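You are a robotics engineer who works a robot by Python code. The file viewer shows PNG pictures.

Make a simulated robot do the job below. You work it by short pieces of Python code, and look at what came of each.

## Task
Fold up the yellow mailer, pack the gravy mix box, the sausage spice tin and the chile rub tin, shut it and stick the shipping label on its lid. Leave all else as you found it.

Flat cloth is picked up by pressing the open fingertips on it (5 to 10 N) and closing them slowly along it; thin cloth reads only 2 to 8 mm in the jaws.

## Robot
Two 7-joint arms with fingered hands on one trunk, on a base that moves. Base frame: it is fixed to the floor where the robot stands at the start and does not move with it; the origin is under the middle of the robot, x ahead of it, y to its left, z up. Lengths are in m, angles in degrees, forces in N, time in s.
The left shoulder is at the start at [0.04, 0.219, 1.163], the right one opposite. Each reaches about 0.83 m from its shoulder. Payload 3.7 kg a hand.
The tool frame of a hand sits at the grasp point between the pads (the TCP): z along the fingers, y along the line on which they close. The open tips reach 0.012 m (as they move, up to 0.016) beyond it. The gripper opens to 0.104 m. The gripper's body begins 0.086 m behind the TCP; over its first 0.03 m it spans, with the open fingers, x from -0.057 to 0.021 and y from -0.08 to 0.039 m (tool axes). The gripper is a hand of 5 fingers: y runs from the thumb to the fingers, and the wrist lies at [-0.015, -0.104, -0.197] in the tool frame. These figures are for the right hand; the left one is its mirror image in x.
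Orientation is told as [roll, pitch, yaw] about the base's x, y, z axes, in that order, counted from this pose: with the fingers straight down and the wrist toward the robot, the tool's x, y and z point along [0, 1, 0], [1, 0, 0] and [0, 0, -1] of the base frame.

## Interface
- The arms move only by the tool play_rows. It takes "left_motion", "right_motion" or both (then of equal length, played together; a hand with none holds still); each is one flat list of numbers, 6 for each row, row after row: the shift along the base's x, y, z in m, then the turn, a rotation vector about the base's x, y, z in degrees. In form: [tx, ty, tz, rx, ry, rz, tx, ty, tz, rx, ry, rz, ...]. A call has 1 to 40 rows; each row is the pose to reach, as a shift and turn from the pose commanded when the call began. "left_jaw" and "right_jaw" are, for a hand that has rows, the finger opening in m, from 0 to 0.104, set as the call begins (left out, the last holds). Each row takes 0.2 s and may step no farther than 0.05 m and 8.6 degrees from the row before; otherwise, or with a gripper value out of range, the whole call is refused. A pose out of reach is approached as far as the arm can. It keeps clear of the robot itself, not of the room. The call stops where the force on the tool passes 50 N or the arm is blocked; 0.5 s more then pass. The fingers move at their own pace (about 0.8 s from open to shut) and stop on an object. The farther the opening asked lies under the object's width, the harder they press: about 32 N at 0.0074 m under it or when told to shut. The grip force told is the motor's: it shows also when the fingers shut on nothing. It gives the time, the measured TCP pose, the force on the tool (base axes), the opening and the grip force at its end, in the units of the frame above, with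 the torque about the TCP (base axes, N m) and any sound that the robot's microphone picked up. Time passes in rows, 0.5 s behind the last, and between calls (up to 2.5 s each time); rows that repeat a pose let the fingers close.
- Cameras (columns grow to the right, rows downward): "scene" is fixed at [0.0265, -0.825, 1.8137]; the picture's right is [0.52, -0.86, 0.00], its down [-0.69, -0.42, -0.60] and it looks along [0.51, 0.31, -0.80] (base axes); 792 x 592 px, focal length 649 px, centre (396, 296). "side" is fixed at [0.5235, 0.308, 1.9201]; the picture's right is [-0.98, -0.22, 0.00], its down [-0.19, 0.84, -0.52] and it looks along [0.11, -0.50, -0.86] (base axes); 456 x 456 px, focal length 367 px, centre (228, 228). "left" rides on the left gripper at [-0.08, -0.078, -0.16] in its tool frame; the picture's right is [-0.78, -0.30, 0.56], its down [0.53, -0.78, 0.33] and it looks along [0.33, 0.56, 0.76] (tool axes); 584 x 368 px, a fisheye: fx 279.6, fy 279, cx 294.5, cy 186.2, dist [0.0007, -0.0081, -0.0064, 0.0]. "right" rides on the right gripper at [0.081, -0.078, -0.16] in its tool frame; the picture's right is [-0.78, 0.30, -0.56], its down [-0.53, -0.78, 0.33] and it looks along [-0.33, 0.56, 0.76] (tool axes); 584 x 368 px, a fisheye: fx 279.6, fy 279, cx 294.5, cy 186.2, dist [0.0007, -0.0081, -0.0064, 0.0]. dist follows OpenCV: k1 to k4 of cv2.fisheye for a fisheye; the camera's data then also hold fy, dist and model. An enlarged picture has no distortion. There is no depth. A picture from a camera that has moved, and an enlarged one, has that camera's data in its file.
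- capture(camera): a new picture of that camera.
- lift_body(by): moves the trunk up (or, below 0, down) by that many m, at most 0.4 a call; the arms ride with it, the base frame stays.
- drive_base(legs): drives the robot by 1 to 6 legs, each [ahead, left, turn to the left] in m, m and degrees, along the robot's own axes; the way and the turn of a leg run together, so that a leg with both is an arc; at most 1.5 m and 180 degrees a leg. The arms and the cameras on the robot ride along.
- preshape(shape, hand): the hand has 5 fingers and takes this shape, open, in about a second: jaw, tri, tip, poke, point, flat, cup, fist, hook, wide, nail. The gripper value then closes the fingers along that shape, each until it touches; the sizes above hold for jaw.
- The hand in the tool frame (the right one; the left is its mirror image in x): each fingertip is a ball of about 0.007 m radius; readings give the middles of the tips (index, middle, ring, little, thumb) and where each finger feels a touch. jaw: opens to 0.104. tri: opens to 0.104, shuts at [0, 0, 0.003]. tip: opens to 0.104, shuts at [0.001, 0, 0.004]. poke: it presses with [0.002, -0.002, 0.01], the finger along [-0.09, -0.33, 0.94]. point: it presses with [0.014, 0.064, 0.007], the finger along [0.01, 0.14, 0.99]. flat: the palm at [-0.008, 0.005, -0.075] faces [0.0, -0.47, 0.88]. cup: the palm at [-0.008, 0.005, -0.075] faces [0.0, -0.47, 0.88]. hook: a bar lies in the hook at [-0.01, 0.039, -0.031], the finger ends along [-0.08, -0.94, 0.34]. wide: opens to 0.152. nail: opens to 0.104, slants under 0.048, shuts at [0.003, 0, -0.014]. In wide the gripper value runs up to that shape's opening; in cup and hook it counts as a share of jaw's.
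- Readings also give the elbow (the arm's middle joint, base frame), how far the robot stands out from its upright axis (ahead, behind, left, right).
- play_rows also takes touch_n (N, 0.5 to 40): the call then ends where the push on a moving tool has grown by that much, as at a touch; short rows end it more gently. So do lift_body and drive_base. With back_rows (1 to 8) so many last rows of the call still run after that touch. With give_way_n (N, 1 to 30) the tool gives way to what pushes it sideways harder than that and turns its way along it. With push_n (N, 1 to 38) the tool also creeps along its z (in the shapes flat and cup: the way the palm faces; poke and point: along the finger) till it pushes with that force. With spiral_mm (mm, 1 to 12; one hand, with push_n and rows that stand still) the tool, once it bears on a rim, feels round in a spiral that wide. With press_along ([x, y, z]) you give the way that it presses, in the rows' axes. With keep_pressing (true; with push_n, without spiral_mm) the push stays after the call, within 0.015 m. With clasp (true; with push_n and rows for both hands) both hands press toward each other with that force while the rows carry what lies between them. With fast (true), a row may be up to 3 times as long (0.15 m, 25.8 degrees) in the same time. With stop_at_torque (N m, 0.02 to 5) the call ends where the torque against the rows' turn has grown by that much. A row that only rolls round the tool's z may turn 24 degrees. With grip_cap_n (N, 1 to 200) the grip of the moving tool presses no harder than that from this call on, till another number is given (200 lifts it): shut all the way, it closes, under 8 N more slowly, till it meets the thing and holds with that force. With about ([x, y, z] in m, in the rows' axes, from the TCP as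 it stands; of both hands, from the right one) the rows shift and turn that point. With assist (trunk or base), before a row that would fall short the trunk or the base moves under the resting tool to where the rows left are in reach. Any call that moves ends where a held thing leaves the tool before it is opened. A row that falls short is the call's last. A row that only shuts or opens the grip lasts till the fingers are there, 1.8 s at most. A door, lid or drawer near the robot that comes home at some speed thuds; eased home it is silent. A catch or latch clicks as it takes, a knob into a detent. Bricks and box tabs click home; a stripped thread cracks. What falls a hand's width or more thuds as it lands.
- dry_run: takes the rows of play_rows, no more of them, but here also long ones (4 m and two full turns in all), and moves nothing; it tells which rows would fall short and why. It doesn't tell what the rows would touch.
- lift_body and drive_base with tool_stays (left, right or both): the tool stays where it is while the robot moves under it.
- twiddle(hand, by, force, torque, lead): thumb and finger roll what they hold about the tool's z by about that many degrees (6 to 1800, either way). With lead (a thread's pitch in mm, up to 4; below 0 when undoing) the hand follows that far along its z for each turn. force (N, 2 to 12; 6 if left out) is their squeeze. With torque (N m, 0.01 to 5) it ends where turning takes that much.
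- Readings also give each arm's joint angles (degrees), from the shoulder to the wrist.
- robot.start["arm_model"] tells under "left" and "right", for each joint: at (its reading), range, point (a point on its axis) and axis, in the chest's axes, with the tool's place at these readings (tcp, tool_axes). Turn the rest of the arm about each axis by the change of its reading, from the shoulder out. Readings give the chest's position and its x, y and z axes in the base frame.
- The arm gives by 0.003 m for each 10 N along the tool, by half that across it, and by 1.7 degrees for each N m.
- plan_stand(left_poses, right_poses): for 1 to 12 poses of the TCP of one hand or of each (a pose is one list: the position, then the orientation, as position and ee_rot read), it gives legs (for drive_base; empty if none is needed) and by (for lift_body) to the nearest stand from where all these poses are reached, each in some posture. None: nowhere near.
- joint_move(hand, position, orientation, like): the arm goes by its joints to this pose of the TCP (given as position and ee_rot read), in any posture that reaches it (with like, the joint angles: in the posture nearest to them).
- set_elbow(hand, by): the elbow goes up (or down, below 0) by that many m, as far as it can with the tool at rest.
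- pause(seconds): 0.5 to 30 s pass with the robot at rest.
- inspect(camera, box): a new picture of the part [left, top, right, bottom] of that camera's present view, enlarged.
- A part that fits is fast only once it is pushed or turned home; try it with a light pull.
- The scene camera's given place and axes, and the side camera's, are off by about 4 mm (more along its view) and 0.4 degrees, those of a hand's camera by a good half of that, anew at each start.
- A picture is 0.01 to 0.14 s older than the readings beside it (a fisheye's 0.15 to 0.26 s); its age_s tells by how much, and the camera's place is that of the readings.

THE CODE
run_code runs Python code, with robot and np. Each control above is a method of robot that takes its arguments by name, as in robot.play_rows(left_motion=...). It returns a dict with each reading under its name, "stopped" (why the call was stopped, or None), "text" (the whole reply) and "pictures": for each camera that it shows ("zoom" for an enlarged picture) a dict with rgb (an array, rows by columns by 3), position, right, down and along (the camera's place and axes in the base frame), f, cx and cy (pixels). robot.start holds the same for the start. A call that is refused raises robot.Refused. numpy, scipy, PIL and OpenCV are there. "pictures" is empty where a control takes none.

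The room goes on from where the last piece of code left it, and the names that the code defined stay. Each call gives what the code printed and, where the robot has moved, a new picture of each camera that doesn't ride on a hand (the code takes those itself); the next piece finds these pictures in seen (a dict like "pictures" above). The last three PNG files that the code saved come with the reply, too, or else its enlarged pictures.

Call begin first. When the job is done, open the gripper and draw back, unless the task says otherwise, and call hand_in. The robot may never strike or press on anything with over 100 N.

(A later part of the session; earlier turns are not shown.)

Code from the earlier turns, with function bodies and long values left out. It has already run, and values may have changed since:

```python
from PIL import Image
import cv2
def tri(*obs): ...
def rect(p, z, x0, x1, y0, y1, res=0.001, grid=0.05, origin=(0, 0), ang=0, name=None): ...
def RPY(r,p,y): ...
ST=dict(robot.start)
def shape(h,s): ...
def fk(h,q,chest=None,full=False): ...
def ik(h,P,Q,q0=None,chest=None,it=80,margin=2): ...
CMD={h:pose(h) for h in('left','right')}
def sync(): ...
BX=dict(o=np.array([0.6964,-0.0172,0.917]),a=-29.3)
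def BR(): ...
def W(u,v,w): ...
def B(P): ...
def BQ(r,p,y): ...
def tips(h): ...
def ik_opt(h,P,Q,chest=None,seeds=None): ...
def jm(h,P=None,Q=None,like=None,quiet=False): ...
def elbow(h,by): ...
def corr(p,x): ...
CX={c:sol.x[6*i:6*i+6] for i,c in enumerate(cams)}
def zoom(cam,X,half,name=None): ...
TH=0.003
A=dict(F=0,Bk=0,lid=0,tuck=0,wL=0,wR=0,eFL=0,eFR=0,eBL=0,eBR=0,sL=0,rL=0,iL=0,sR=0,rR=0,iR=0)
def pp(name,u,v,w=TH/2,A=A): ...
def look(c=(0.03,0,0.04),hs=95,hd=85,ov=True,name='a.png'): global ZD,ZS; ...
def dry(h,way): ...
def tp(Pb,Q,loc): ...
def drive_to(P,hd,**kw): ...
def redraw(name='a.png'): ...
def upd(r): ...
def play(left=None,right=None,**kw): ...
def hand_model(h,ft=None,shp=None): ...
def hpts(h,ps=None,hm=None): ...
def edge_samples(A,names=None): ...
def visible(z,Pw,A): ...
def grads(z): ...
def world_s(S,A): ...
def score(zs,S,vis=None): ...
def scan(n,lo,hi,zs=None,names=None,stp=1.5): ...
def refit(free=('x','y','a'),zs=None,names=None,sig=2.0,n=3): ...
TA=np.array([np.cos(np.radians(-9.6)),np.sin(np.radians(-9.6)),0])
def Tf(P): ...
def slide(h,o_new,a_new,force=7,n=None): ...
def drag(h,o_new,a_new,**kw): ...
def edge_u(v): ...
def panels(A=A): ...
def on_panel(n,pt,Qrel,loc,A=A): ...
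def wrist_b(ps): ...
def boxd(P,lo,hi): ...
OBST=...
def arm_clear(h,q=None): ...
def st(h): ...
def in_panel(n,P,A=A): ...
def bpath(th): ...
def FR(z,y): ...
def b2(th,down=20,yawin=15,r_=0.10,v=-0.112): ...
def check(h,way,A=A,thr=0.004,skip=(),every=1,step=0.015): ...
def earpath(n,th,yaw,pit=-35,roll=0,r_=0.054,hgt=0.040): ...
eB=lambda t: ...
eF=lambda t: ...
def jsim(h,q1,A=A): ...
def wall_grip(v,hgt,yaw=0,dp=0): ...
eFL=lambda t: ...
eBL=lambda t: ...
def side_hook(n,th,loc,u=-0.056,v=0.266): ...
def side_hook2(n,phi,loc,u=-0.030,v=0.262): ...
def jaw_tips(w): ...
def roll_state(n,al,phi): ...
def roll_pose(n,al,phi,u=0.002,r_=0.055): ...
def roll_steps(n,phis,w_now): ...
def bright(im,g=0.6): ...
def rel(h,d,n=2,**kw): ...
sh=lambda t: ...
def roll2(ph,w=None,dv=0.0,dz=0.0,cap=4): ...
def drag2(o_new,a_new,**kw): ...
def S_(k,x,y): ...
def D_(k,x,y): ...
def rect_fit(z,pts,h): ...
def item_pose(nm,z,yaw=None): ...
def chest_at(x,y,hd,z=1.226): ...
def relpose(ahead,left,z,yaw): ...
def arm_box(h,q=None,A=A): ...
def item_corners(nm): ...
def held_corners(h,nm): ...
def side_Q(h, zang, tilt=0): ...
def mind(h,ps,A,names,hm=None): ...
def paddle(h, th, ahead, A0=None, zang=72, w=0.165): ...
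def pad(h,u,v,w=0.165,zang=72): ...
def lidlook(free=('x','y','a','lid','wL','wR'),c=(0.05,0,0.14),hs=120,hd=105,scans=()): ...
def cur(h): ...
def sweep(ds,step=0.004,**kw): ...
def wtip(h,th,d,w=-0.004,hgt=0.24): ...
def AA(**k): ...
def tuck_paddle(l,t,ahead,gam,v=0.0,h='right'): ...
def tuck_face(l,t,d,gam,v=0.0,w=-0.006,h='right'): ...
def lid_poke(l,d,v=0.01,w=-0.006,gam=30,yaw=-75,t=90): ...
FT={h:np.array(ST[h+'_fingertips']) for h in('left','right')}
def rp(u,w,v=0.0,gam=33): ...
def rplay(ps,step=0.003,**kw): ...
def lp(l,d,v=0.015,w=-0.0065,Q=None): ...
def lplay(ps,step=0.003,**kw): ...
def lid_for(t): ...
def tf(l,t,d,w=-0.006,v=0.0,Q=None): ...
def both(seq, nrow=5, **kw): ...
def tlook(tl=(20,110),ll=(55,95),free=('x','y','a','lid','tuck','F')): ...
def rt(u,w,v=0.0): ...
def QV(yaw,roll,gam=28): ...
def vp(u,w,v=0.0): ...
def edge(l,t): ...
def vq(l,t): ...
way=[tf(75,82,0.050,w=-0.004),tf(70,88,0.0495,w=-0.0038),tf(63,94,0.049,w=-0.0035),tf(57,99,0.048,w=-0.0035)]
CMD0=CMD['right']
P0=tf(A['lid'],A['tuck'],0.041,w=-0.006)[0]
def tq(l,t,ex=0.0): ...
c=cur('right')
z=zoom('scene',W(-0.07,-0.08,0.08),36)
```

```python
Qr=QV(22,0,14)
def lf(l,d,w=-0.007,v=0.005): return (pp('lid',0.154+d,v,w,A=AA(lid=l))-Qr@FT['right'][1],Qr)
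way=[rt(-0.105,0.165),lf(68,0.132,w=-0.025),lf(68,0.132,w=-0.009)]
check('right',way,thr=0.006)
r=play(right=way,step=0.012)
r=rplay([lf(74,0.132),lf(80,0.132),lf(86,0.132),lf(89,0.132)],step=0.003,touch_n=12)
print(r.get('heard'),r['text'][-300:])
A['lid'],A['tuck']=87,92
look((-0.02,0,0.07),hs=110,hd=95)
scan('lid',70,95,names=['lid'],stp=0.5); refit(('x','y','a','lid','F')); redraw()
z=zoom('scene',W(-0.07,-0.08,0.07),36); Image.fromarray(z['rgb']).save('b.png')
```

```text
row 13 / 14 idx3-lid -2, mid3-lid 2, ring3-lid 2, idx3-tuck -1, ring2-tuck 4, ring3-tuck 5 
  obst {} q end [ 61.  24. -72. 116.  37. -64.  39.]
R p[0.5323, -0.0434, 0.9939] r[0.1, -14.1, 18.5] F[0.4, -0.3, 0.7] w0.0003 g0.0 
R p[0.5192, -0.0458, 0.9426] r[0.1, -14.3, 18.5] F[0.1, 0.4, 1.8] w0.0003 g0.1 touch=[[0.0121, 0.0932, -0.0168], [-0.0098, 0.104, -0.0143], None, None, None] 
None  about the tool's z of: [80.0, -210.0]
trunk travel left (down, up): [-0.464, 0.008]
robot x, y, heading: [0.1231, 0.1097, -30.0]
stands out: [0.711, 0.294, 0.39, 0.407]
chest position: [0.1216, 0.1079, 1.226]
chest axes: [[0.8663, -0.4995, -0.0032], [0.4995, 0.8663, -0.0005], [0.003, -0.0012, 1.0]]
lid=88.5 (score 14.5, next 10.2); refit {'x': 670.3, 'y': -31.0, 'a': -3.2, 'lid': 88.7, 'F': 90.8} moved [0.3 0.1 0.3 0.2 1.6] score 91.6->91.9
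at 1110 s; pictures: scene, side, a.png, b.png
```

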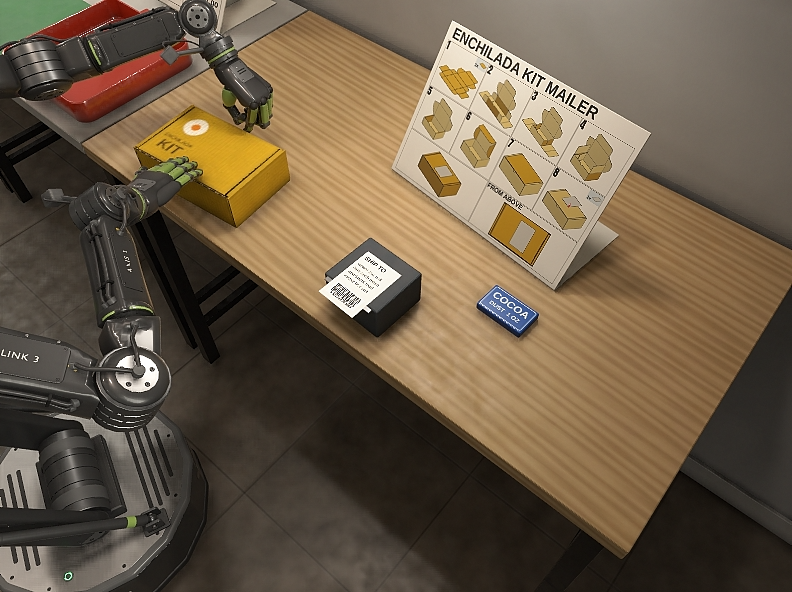

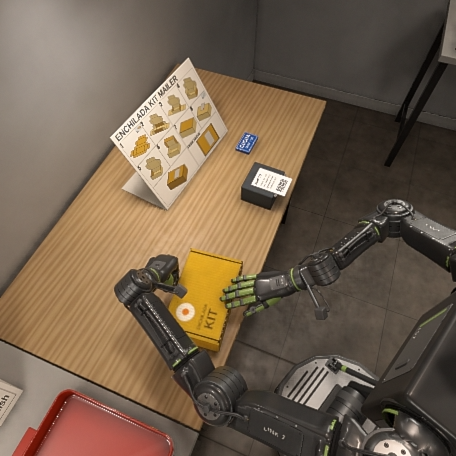

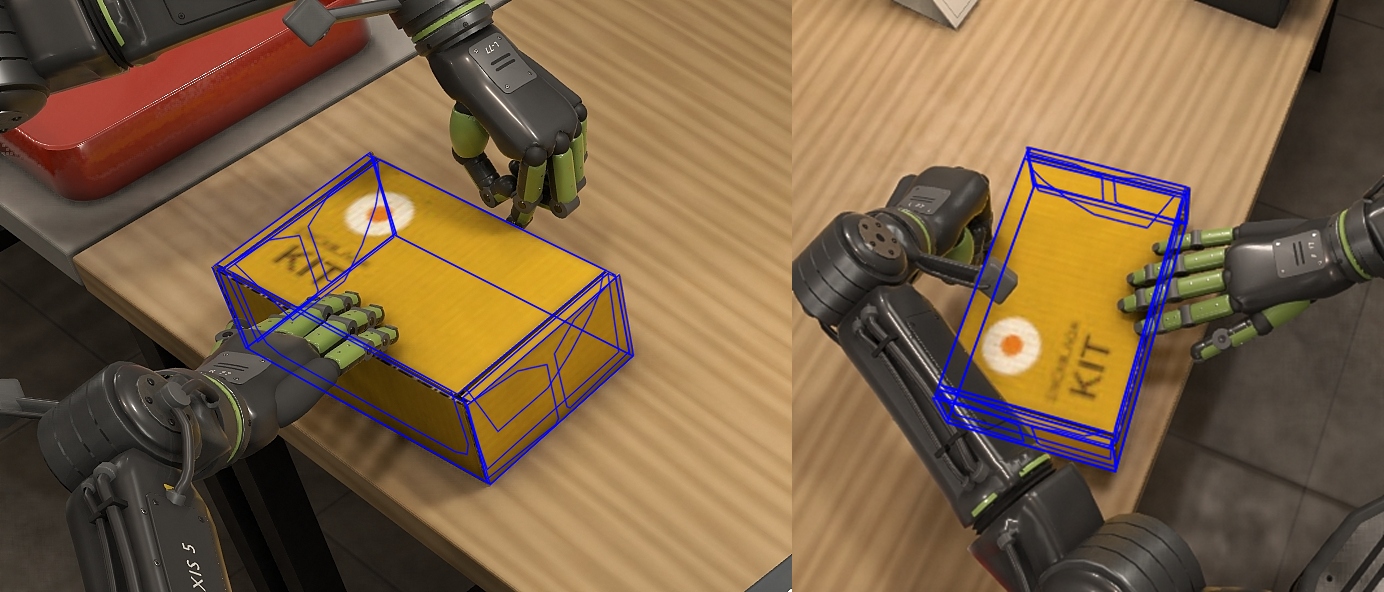

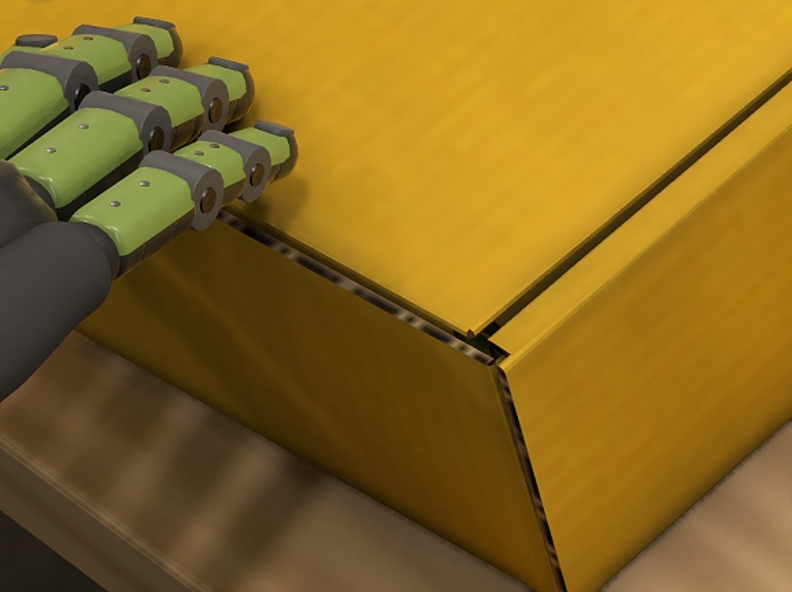

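```python
c=cur('right')
r=rplay([rt(c[0]+0.002,c[2]-0.012,c[1])],step=0.001,touch_n=4)
print([l for l in r['text'].split('\n') if 'heard' in l or 'stopp' in l or 'sound' in l], B(tips('right')[1]))
r=upd(robot.pause(seconds=10)); print(ST['right_mean force'],[l for l in r['text'].split('\n') if 'heard' in l])
look((-0.02,0,0.07),hs=110,hd=95)
scan('lid',80,95,names=['lid'],stp=0.5); refit(('x','y','a','lid','F')); redraw()
z=zoom('scene',W(-0.07,-0.08,0.07),36); Image.fromarray(z['rgb']).save('b.png')
```

```text
R p[0.5197, -0.0447, 0.9343] r[0.0, -15.0, 18.3] F[0.2, -0.6, 3.3] w0.0958 g0.1 touch=[None, [-0.0102, 0.105, -0.0152], None, None, None]  | stopped in row 13 (right hand): the force on the tool changed by as much as was asked
["stopped in row 13 (right hand): the force on the tool changed by as much as was asked; the commanded pose now lies on the row's line, as far along as the tool got"] [-0.0555  0.0038  0.0811]
[-0.15, -0.44, 3.48] []
lid=90.5 (score 13.9, next 10.9); refit {'x': 670.3, 'y': -30.8, 'a': -3.3, 'lid': 90.4, 'F': 87.3} moved [-0.   0.1 -0.3 -0.1 -3.5] score 89.2->90.1
at 1123 s; pictures: scene, side, a.png, b.png
```

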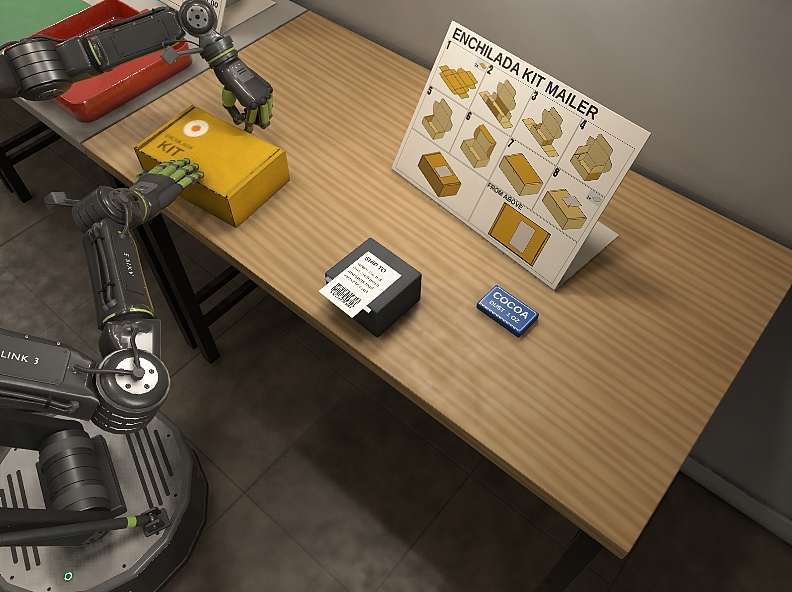

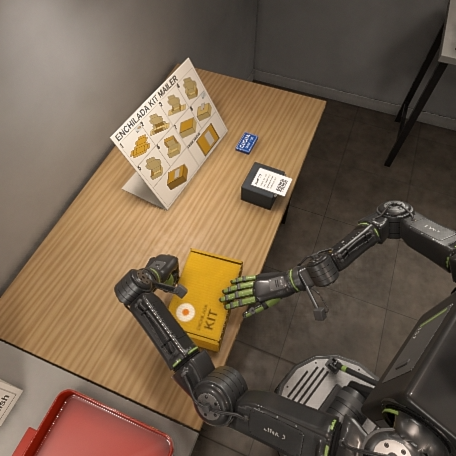

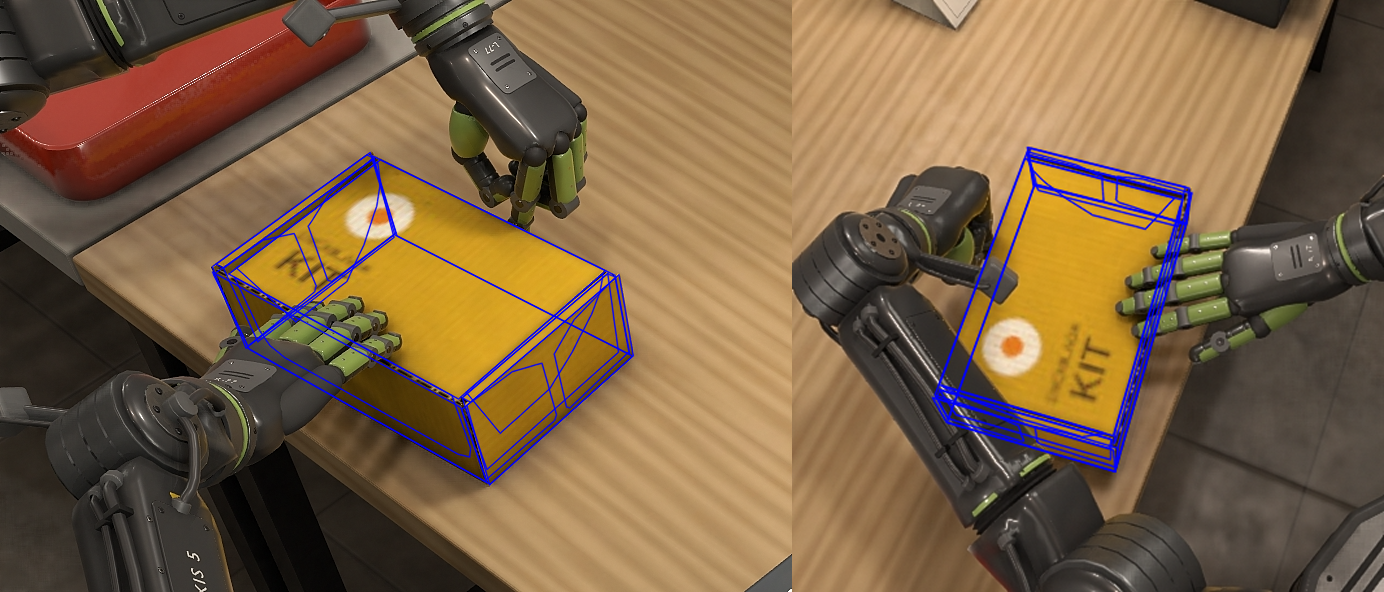

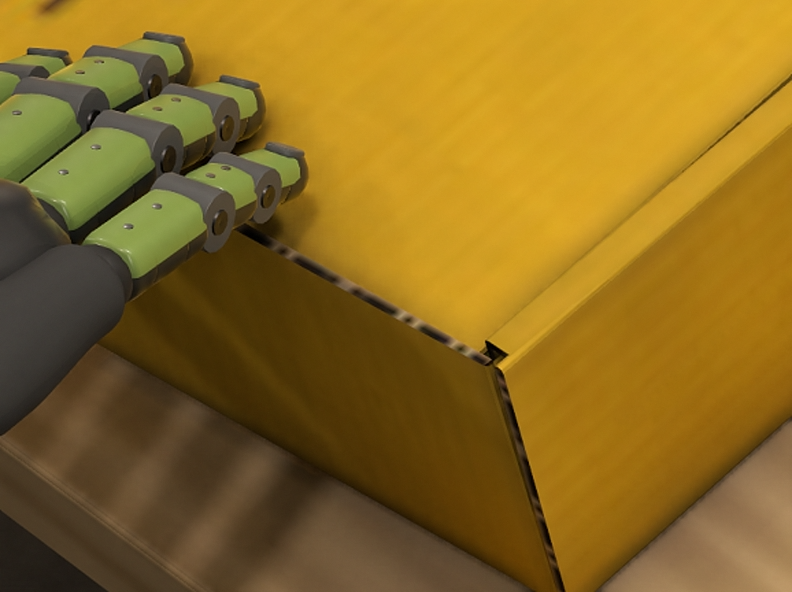

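```python
sync()
r=play(right=[(CMD['right'][0]+[0,0,0.012],CMD['right'][1]),(CMD['right'][0]+BR()@[-0.01,-0.01,0.07],CMD['right'][1])],step=0.004)
r=play(left=[(CMD['left'][0]+BR()@[0.012,0,0.0],CMD['left'][1]),(CMD['left'][0]+BR()@[0.012,0.02,0.08],CMD['left'][1])],step=0.008,ok=True)
sync()
way=[tp((0.02,0.22,0.22),BQ(0,-10,-70),FT['left'][0])]
check('left',way,thr=0.02)
r=play(left=way)
r=upd(robot.pause(seconds=5))
look((-0.0,0,0.07),hs=100,hd=90)
scan('lid',75,95,names=['lid'],stp=0.5); refit(('x','y','a','lid')); redraw()
z=zoom('scene',W(-0.07,-0.08,0.07),36); Image.fromarray(z['rgb']).save('b.png')
```

```text
R p[0.5095, -0.0534, 1.0032] r[0.3, -13.9, 18.8] F[-1.0, 0.3, 0.0] w0.0963 g0.1 
L p[0.7684, -0.0381, 1.0417] r[-8.0, -1.3, -90.0] F[-0.1, 0.3, 0.9] w0.0003 g0.0 
  obst {} q end [ 40.  67.  -9. 100.  96. -81. -23.]
L p[0.7067, 0.1911, 1.1235] r[-0.2, -9.9, -73.4] F[0.6, 0.7, -1.2] w0.0003 g0.2 
lid=90.5 (score 17.7, next 14.5); refit {'x': 670.2, 'y': -31.1, 'a': -3.2, 'lid': 90.5} moved [-0.1 -0.2  0.4  0. ] score 107.2->107.4
at 1139 s; pictures: scene, side, a.png, b.png
```

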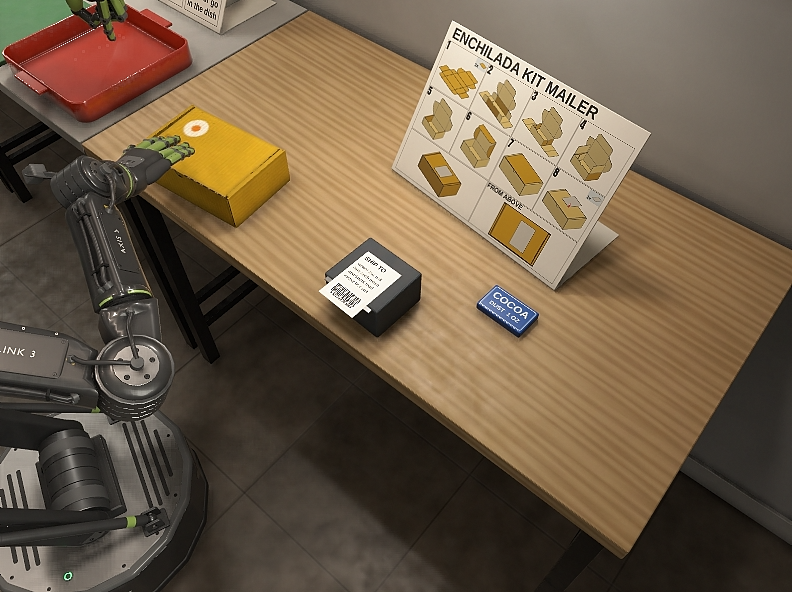

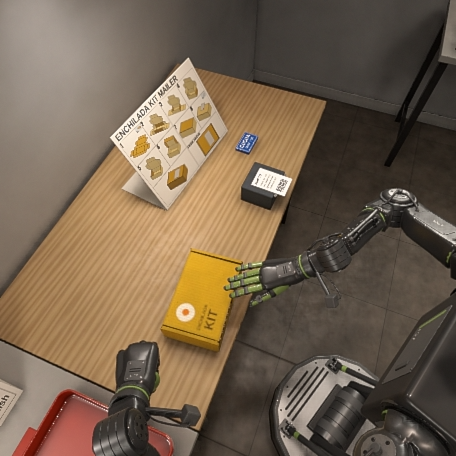

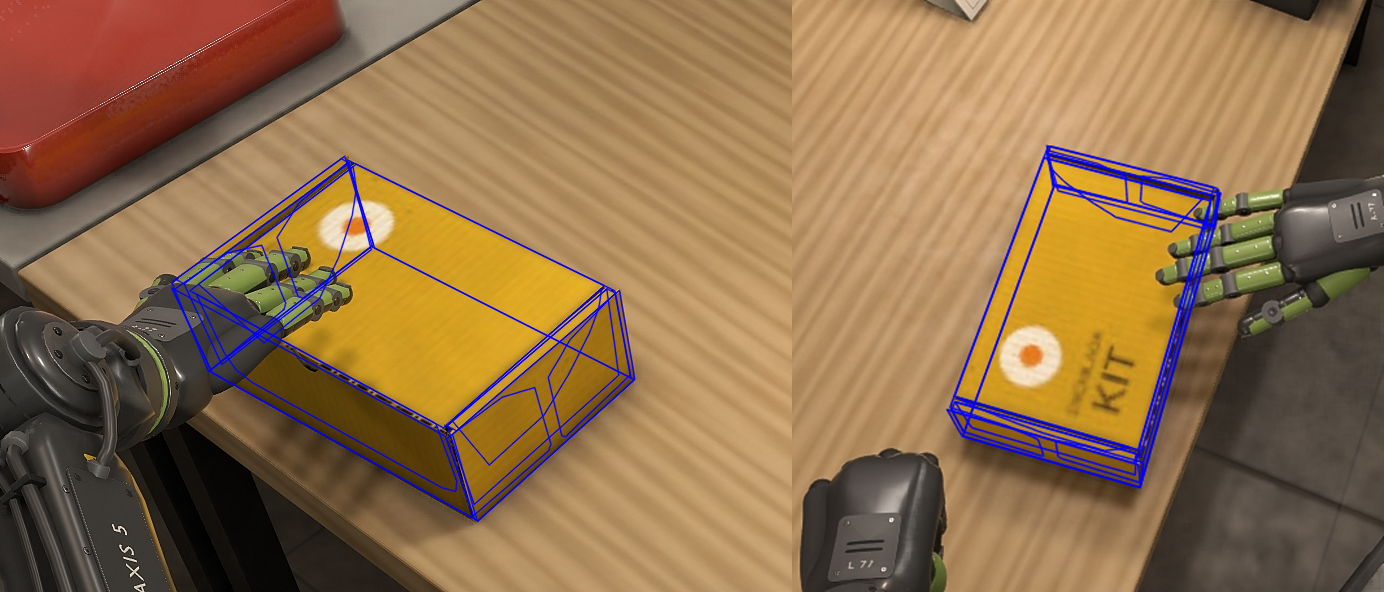

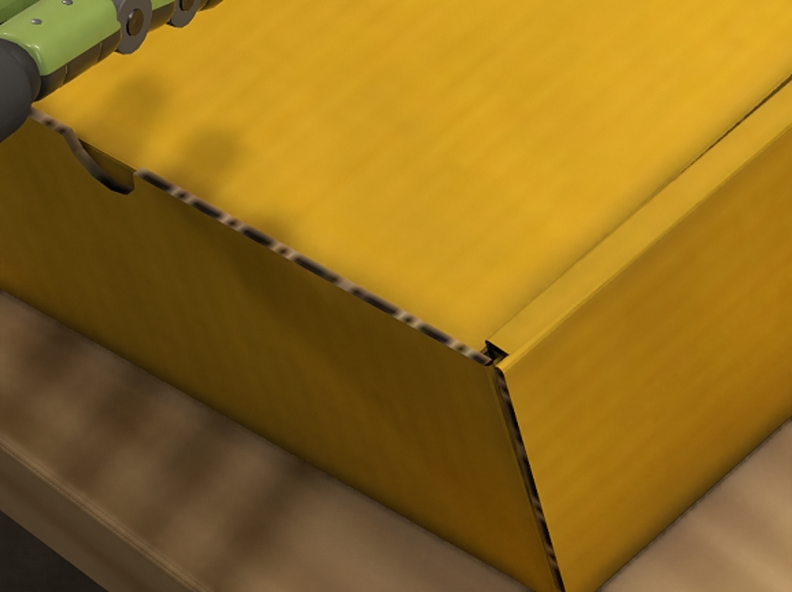

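```python
Lc=np.array([0.545,-0.455,0.975])
zl1=zoom('scene',Lc+[0.01,0,-0.02],58); Image.fromarray(zl1['rgb']).save('a.png')
zl2=zoom('side',Lc+[0.01,0,-0.02],36); Image.fromarray(cv2.resize(zl2['rgb'],None,fx=2,fy=2,interpolation=cv2.INTER_CUBIC)).save('b.png')
z=robot.inspect(camera='scene',box=[470,175,602,275])['pictures']['zoom']; zc=corr(z,CX['scene']); Image.fromarray(z['rgb']).save('c.png')
```

```text
at 1139 s; pictures: a.png, b.png, c.png
```

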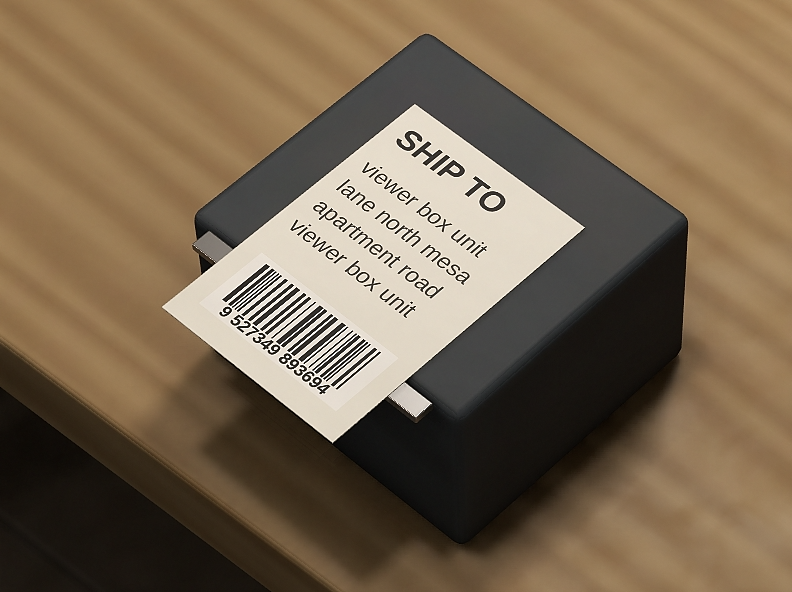

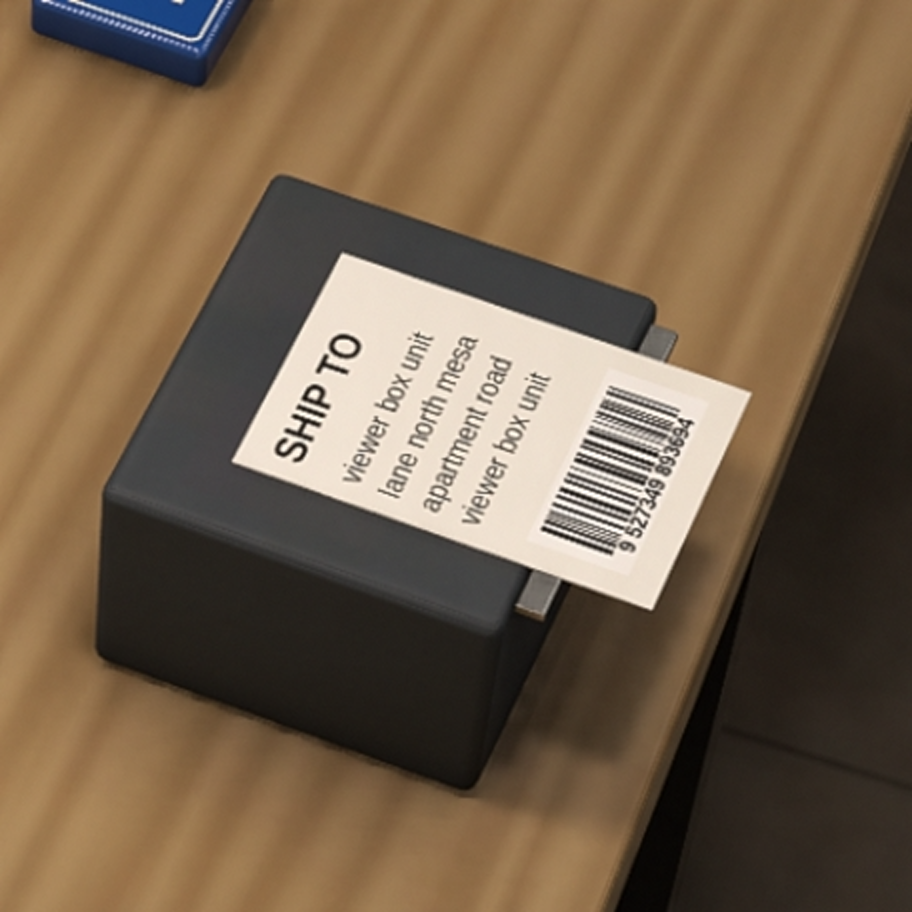

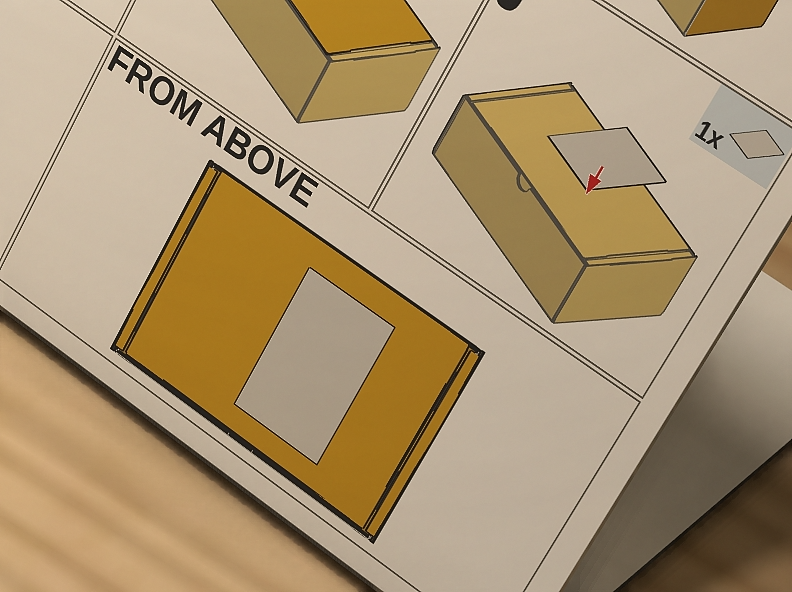

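```python
c1=[(415,104),(585,227),(333,443),(162,307)]   # back-left, back-right, front-right, front-left
c2=[(231,461),(342,252),(752,393),(652,610)]
LP=[]
for a,b in zip(c1,c2):
    X,e=tri((zl1,*a),(zl2,b[0]/2-0.25,b[1]/2-0.25)); LP.append(X); print(X.round(4),e)
LP=np.array(LP); Lc=LP.mean(0); ea=(LP[0]+LP[1]-LP[2]-LP[3])/2; eb=(LP[0]+LP[3]-LP[1]-LP[2])/2
print(Lc,np.linalg.norm(ea),np.linalg.norm(eb),np.degrees(np.arctan2(ea[1],ea[0])),np.degrees(np.arctan2(eb[1],eb[0])),Tf(Lc))
for nm,a,b in [('bar L front',(192,243),(545,613)),('bar R front',(417,417),(677,333)),('printer FR',(462,417),(655,297)),('printer FL',(196,217),(497,630))]:
    X,e=tri((zl1,*a),(zl2,b[0]/2-0.25,b[1]/2-0.25)); print(nm,X.round(4),e,'along',round(float((X-Lc)@ea/np.linalg.norm(ea)),4))
# card: box outline -> box frame
src=np.float32([(211,160),(484,352),(374,542),(110,348)]); dst=np.float32([(0.079,0.123),(0.079,-0.123),(-0.079,-0.123),(-0.079,0.123)])
H=cv2.getPerspectiveTransform(src,dst)
lab=cv2.perspectiveTransform(np.float32([[(310,267),(395,327),(318,464),(234,404)]]),H)[0]; print(lab.round(4),lab.mean(0))
im=rect(zoom('side',W(0,0,0.078),62),0.9785,-0.1,0.1,-0.14,0.14,res=0.0004,grid=0.02,origin=BX['o'][:2],ang=BX['a'],name='a.png')
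```

```text
[ 0.6116 -0.4261  0.9762] [0.0001, 0.0001]
[ 0.5957 -0.5002  0.9766] [0.0, 0.0]
[ 0.4844 -0.4768  0.9762] [0.0002, 0.0002]
[ 0.5001 -0.4026  0.9762] [0.0002, 0.0002]
[ 0.5479 -0.4514  0.9763] 0.11387566129398918 0.07583919542991287 -11.879064927241497 78.00137102248031 [ 0.0651 -0.7328  0.0763]
bar L front [ 0.5261 -0.3961  0.976 ] [0.0001, 0.0001] along -0.0328
bar R front [ 0.506  -0.4932  0.9754] [0.0003, 0.0003] along -0.0324
printer FR [ 0.5134 -0.5047  0.9747] [0.0004, 0.0004] along -0.0228
printer FL [ 0.537  -0.39    0.9736] [0.0001, 0.0001] along -0.0234
[[ 0.0569  0.0184]
 [ 0.057  -0.0581]
 [-0.0569 -0.0586]
 [-0.0577  0.0184]] [-0.0002 -0.02  ]
at 1139 s; pictures: a.png
```

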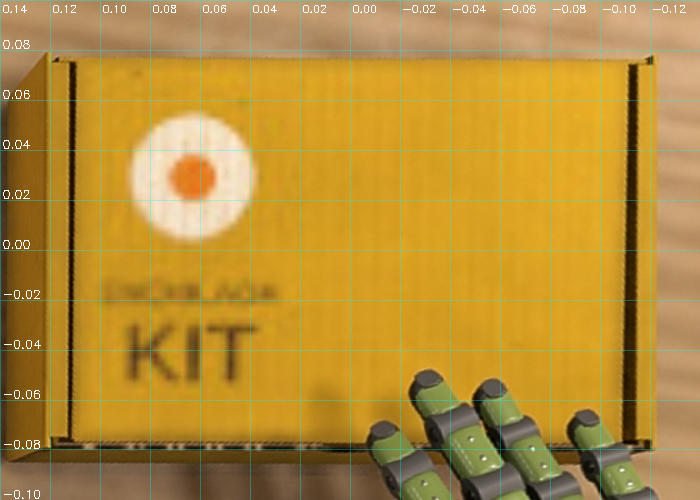

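```python
LA=np.radians(-11.9); ua=np.array([np.cos(LA),np.sin(LA),0]); ub=np.array([-np.sin(LA),np.cos(LA),0])
QL=RPY(0,-90,-11.9); print(QL.round(2))
PL=Lc-ua*0.049+ub*0.002; print(PL,Tf(PL))
Qpl=BQ(0,-68,0); Ppl=W(-0.045,-0.018,0.121)
for cz in (1.226,1.10,1.0):
  for (x,y,hd) in [(0.0,-0.15,-12),(-0.05,-0.15,-12),(0.0,-0.05,-20),(0.03,0.0,-20),(0.06,0.06,-25),(0.12,0.11,-30)]:
    ch=chest_at(x,y,hd,cz); o=[]
    for ps in ((PL,QL),(PL-ua*0.06,QL),(PL-ua*0.03+[0,0,0.06],QL),(Ppl,Qpl)):
        b=ik_opt('right',*ps,ch,seeds=([10,30,-10,100,30,20,0],[10,30,-10,100,-30,40,20])); o.append(None if b is None else (round(float(b[0]),1),b[1].round().astype(int).tolist()))
    b=ik_opt('left',*tp((0.05,-0.02,0.086),BQ(0,-12,-75),FT['left'][0]),ch,seeds=([60,30,-30,60,80,-80,-50],))
    print(cz,(x,y,hd),o[0],o[3],[None if a is None else a[0] for a in o],'L',None if b is None else (round(float(b[0]),1),int(b[1][3])))
```

```text
[[ 0.21  0.    0.98]
 [ 0.98 -0.   -0.21]
 [ 0.    1.   -0.  ]]
[ 0.5004 -0.4394  0.9763] [ 0.0162 -0.7289  0.0763]
1.226 (0.0, -0.15, -12) (0.1, [2, 6, -12, 86, 20, 42, -17]) (9.4, [52, -20, -84, 51, 121, 67, -74]) [0.1, 0.1, 0.1, 9.4] L None
1.226 (-0.05, -0.15, -12) (0.1, [11, 6, -16, 75, 24, 45, -19]) None [0.1, 0.1, 0.1, None] L None
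1.226 (0.0, -0.05, -20) (0.0, [12, 8, -7, 73, 5, 43, 5]) (5.2, [53, -11, -86, 63, 121, 61, -74]) [0.0, 0.0, 0.0, 5.2] L (0.6, 28)
1.226 (0.03, 0.0, -20) (0.0, [10, 13, -4, 74, 4, 44, 12]) (2.4, [49, 0, -82, 78, 120, 60, -79]) [0.0, 0.0, 0.0, 2.4] L (0.4, 45)
1.226 (0.06, 0.06, -25) (0.0, [15, 18, -7, 66, 5, 49, 19]) (1.3, [40, 5, -72, 87, -66, -49, 96]) [0.0, 0.0, 0.0, 1.3] L (0.3, 61)
1.226 (0.12, 0.11, -30) (0.1, [16, 23, -10, 63, 5, 53, 25]) (1.1, [21, 6, -54, 99, -71, -30, 84]) [0.1, 0.1, 0.1, 1.1] L (0.3, 81)
1.1 (0.0, -0.15, -12) (0.2, [3, 5, -9, 109, 34, 19, -33]) (6.9, [71, -17, -87, 67, -36, -75, 94]) [0.2, 0.5, 1.4, 6.9] L None
1.1 (-0.05, -0.15, -12) (0.2, [12, 6, -12, 98, 38, 22, -36]) None [0.2, 0.2, 0.7, None] L None
1.1 (0.0, -0.05, -20) (0.0, [13, 8, -4, 96, 3, 19, 7]) (3.6, [68, -8, -84, 77, -38, -67, 93]) [0.0, 0.0, 0.0, 3.6] L (0.7, 28)
1.1 (0.03, 0.0, -20) (0.0, [10, 16, -1, 97, 7, 21, 13]) (1.3, [63, 2, -80, 92, -39, -67, 87]) [0.0, 0.0, 0.0, 1.3] L (0.5, 45)
1.1 (0.06, 0.06, -25) (0.0, [15, 24, -6, 90, 12, 25, 17]) (0.9, [50, 5, -66, 100, -43, -54, 74]) [0.0, 0.0, 0.0, 0.9] L (0.4, 61)
1.1 (0.12, 0.11, -30) (0.1, [15, 32, -9, 87, 14, 30, 24]) (0.5, [35, 5, -54, 112, -38, -44, 56]) [0.1, 0.1, 0.1, 0.5] L (0.4, 82)
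1.0 (0.0, -0.15, -12) (1.0, [12, 5, -8, 120, -64, -10, 65]) (6.5, [86, -16, -86, 71, -20, -78, 90]) [1.0, 3.7, 2.8, 6.5] L None
1.0 (-0.05, -0.15, -12) (1.6, [18, -5, -2, 109, -17, -1, 11]) (8.9, [87, -21, -86, 55, -21, -67, 94]) [1.6, 1.3, 0.6, 8.9] L None
1.0 (0.0, -0.05, -20) (0.0, [20, 9, -4, 107, 7, 1, 6]) (3.3, [84, -8, -84, 81, -21, -71, 89]) [0.0, 0.4, 0.2, 3.3] L None
1.0 (0.03, 0.0, -20) (0.0, [18, 19, 0, 108, 12, 2, 10]) (1.2, [77, 1, -77, 95, -24, -71, 81]) [0.0, 0.4, 0.2, 1.2] L (0.7, 32)
1.0 (0.06, 0.06, -25) (0.0, [21, 27, -4, 101, 15, 8, 18]) (0.8, [66, 4, -66, 103, -25, -63, 69]) [0.0, 0.0, 0.0, 0.8] L (0.6, 52)
1.0 (0.12, 0.11, -30) (0.1, [21, 36, -7, 99, 18, 15, 25]) (0.5, [54, 6, -55, 115, -22, -59, 54]) [0.1, 0.1, 0.1, 0.5] L (0.5, 75)
at 1139 s; pictures: none, as the robot has not moved
```

```python
way=[(np.array([0.44,-0.16,1.05]),CMD['right'][1]),(np.array([0.41,-0.30,1.05]),RPY(0,-35,-5))]
check('right',way,thr=0.02); r=play(right=way)
shape('right','jaw'); upd(robot.pause(seconds=0.5)); sync()
r=play(right=[CMD['right']],hold=4,right_jaw=0.03,grip_cap_n=200)
print(ST['right_fingertips'],ST['right_joint angles'])
Ppre=PL-ua*0.09+[0,0,0.03]
way=[(Ppre+[0,0,0.03],RPY(0,-60,-11.9)),(Ppre,QL),(PL,QL)]
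check('right',way,thr=0.02); dry('right',way)
```

```text
obst {} q end [ 35.  80. -49. 135.  14. -30.  66.]
R p[0.4095, -0.3, 1.05] r[-0.5, -35.0, -4.8] F[-0.1, 0.1, -0.2] w0.0963 g0.1 
R p[0.4094, -0.2997, 1.05] r[-0.5, -35.0, -4.7] F[0.1, 0.0, 0.0] w0.0291 g0.1 
[[0.0054, 0.0218, 0.004], [-0.0112, 0.0221, 0.0034], [-0.027, 0.0239, -0.0005], [-0.0428, 0.0249, -0.0119], [0.0003, -0.023, 0.0038]] [35.3, 79.6, -49.5, 135.8, 13.8, -31.5, 65.4]
  row 11 / 21 wrist-table 6 
  row 12 / 21 wrist-table -23 
  row 13 / 21 wrist-table -50 
  row 14 / 21 wrist-table -54 
  row 15 / 21 wrist-table -58 
  row 16 / 21 wrist-table -63 
  row 17 / 21 wrist-table -67 IK!
  row 18 / 21 wrist-table -71 IK!
  row 19 / 21 wrist-table -75 IK!
  row 20 / 21 wrist-table -80 IK!
  obst {'hand-printer': -10} q end [  55.   46. -105.   67.  -90.  -83.  170.]
every row is in reach
right fingertips at the last pose, as now bent (base frame): [[0.506, -0.435, 0.999], [0.503, -0.451, 0.999], [0.495, -0.466, 1.0], [0.48, -0.479, 1.002], [0.504, -0.44, 0.954]]
at 1146 s; pictures: scene, side
```

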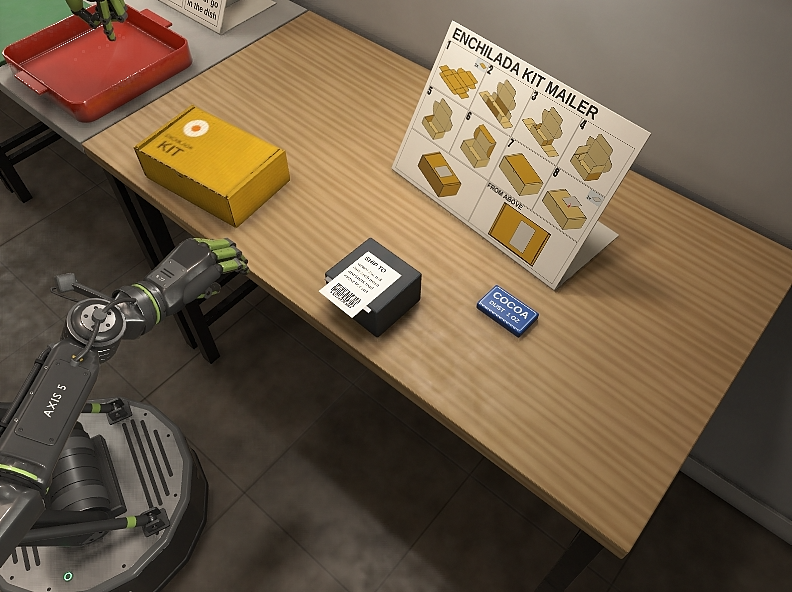

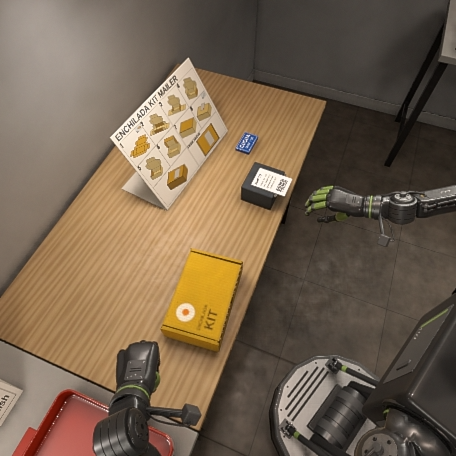

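```python
Ppre=PL-ua*0.10+[0,0,0.03]
q,e=ik('right',Ppre,QL,[10,25,-10,85,5,45,25]); print(q.round(),e)
ok=jsim('right',q)
q0=np.array(ST['right_joint angles'])
for s_ in np.linspace(0,1,6):
    p,R=fk('right',q0+(q-q0)*s_); print('   ',Tf(p).round(3))
hm=hand_model('right'); Pt=np.array([Tf(x) for x in hpts('right',(PL,QL),hm)[0]]); print('hand-table at grasp',(boxd(Pt,*OBST['table'])-hm[1]).min())
if ok:
    jm('right',Ppre,QL,like=q)
    dry('right',[(PL,QL),(PL-ua*0.03+[0,0,0.07],QL),(W(-0.10,-0.2,0.16),BQ(0,-80,0)),(Ppl,Qpl)])
```

```text
[-4. 30. -1. 87. 10. 47. 26.] 2.8428431622459307e-06
 jsim {'hand-printer': 49} []
    [-0.098 -0.604  0.152]
    [-0.053 -0.587  0.17 ]
    [-0.025 -0.594  0.184]
    [-0.018 -0.626  0.184]
    [-0.035 -0.674  0.159]
    [-0.084 -0.725  0.106]
hand-table at grasp 0.033308737086426836
code200:9: UserWarning: Gimbal lock detected. Setting third angle to zero since it is not possible to uniquely determine all angles.
  jm('right',Ppre,QL,like=q)
Traceback (most recent call last):
  File "code200", line 9, in <module>
    jm('right',Ppre,QL,like=q)
    ~~^^^^^^^^^^^^^^^^^^^^^^^^
  File "code16", line 23, in jm
    r=upd(robot.joint_move(hand=h,position=[float(x) for x in P],orientation=[float(x) for x in toRPY(Q)],like=[float(x) for x in like])); sync()
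          ~~~~~~~~~~~~~~~~^^^^^^^^^^^^^^^^^^^^^^^^^^^^^^^^^^^^^^^^^^^^^^^^^^^^^^^^^^^^^^^^^^^^^^^^^^^^^^^^^^^^^^^^^^^^^^^^^^^^^^^^^^^^^^
Refused: it found no way there; nothing moved
at 1146 s; pictures: scene, side
```

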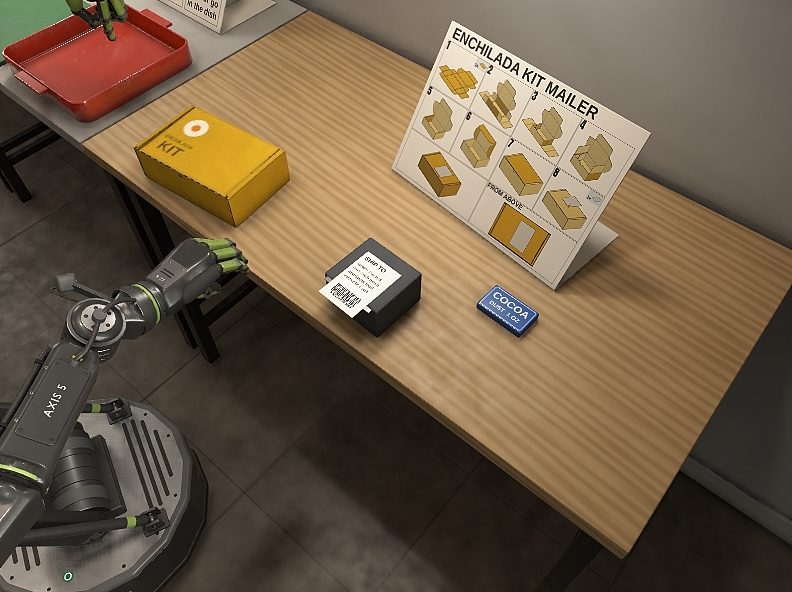

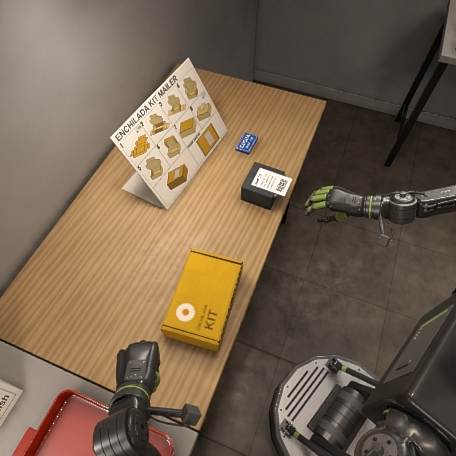

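```python
import warnings; warnings.filterwarnings('ignore')
r=play(right=[(np.array([0.36,-0.41,1.05]),RPY(0,-40,-11.9))])
elbow('right',-0.2); sync()
Ppre=PL-ua*0.12+[0,0,0.04]; Qp2=RPY(0,-85,-11.9)
check('right',[(Ppre,Qp2),(PL-ua*0.05,QL),(PL,QL)],thr=-1)
q,e=ik('right',Ppre,Qp2,[0,35,-10,90,10,40,25]); print(q.round(),e); jsim('right',q)
```

```text
R p[0.3615, -0.4113, 1.049] r[0.2, -40.0, -12.0] F[-0.4, -1.0, -0.6] w0.0291 g0.0 
right elbow [-0.1296, -0.3618, 1.1968] [124.8, 98.4, -141.5, 125.1, -2.7, -12.0, 81.5]
  row 13 / 18  IK!
  row 14 / 18  IK!
  row 15 / 18  IK!
  row 16 / 18  IK!
  row 17 / 18  IK!
  obst {'hand-printer': -10} q end [  55.   46. -105.   67.  -90.  -83.  170.]
[-11.  36.   1.  97.  16.  40.  24.] 7.231615254381027e-05
 jsim {'hand-printer': 61} []
at 1151 s; pictures: scene, side
```

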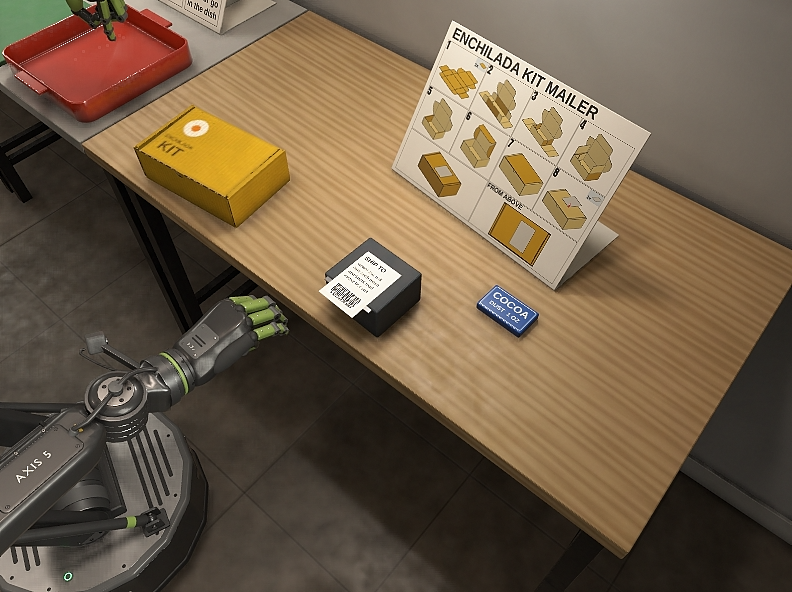

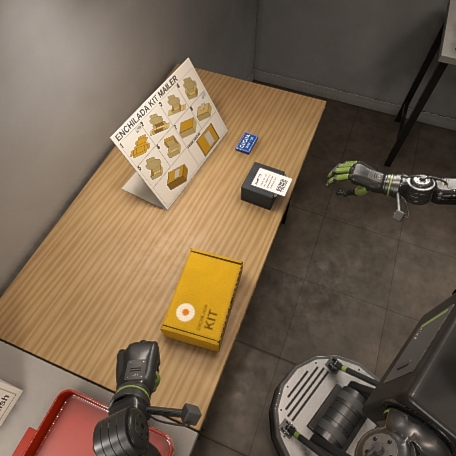

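```python
x,y,h=ST['robot x, y, heading']; STAND2=(x,y,h)
drive_to(np.array([x,y,0])-TA*0.16,h)
Ppre=PL-ua*0.21+[0,0,0.02]; Qp2=RPY(0,-86,-11.9)
q,e=ik('right',Ppre,Qp2,[10,30,-10,80,10,45,25]); print(q.round(),e); ok=jsim('right',q)
q0=np.array(ST['right_joint angles'])
for s_ in np.linspace(0,1,6):
    p,R=fk('right',q0+(q-q0)*s_); print('   ',Tf(p).round(3))
if ok:
    try: jm('right',Ppre,Qp2,like=q)
    except robot.Refused as ex: print(ex)
```

```text
base [-0.0421, 0.1343, -30.1] boxframe [-0.7203  0.1256] None [-0.0385, 0.135, 1.2268]
[ 3. 30. -7. 83. 11. 42. 23.] 1.8760731951500644e-05
 jsim {} []
    [-0.285 -0.722  0.152]
    [-0.231 -0.697  0.174]
    [-0.17  -0.621  0.188]
    [-0.132 -0.565  0.203]
    [-0.125 -0.599  0.192]
    [-0.194 -0.72   0.096]
it found no way there; nothing moved
at 1153 s; pictures: scene, side
```

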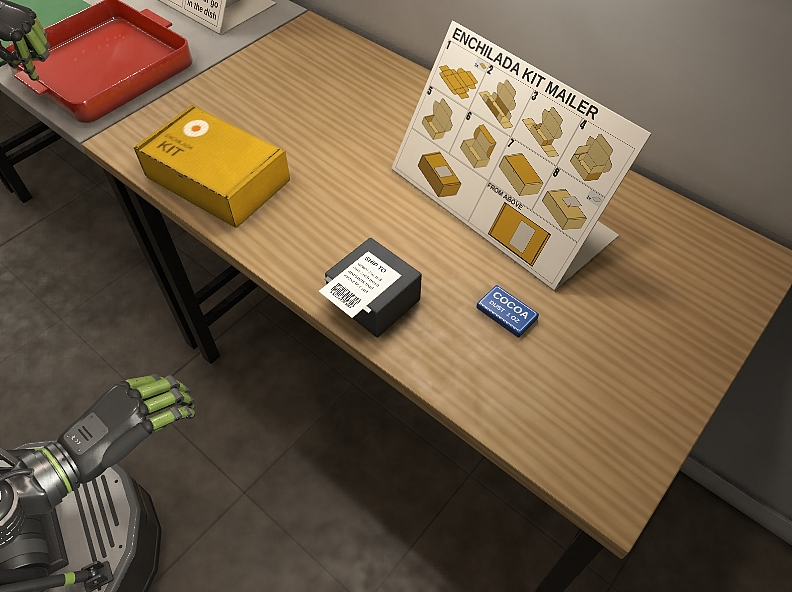

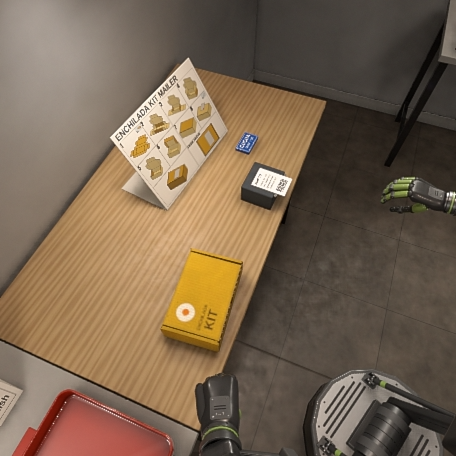

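```python
done=False
for dz,da,gam in ((0.14,0.19,80),(0.18,0.18,70),(0.10,0.16,60),(0.15,0.16,45)):
    P_=PL-ua*da+[0,0,dz]; Q_=RPY(0,-gam,-11.9)
    q,e=ik('right',P_,Q_,[15,35,-10,95,10,15,25]); print(dz,gam,q.round(),round(e,4))
    if e<1e-3 and jsim('right',q):
        try: jm('right',P_,Q_,like=q); done=True; break
        except robot.Refused as ex: print(ex)
print(done)
```

```text
0.14 80 [  8.  38.  -4. 103.  14.  13.  29.] 0.0
 jsim {} []
it found no way there; nothing moved
0.18 70 [ 15.  49.  -8. 110.  18.  -6.  35.] 0.0
 jsim {} []
R p[0.3253, -0.4036, 1.1558] r[0.2, -69.9, -12.4] F[-0.5, -0.3, 0.2] w0.0291 g0.1 
  q [81.3, 75.2, -98.5, 110.8, -67.2, -37.1, 148.6] wanted [ 15.  49.  -8. 110.  18.  -6.  35.]
True
at 1156 s; pictures: scene, side
```

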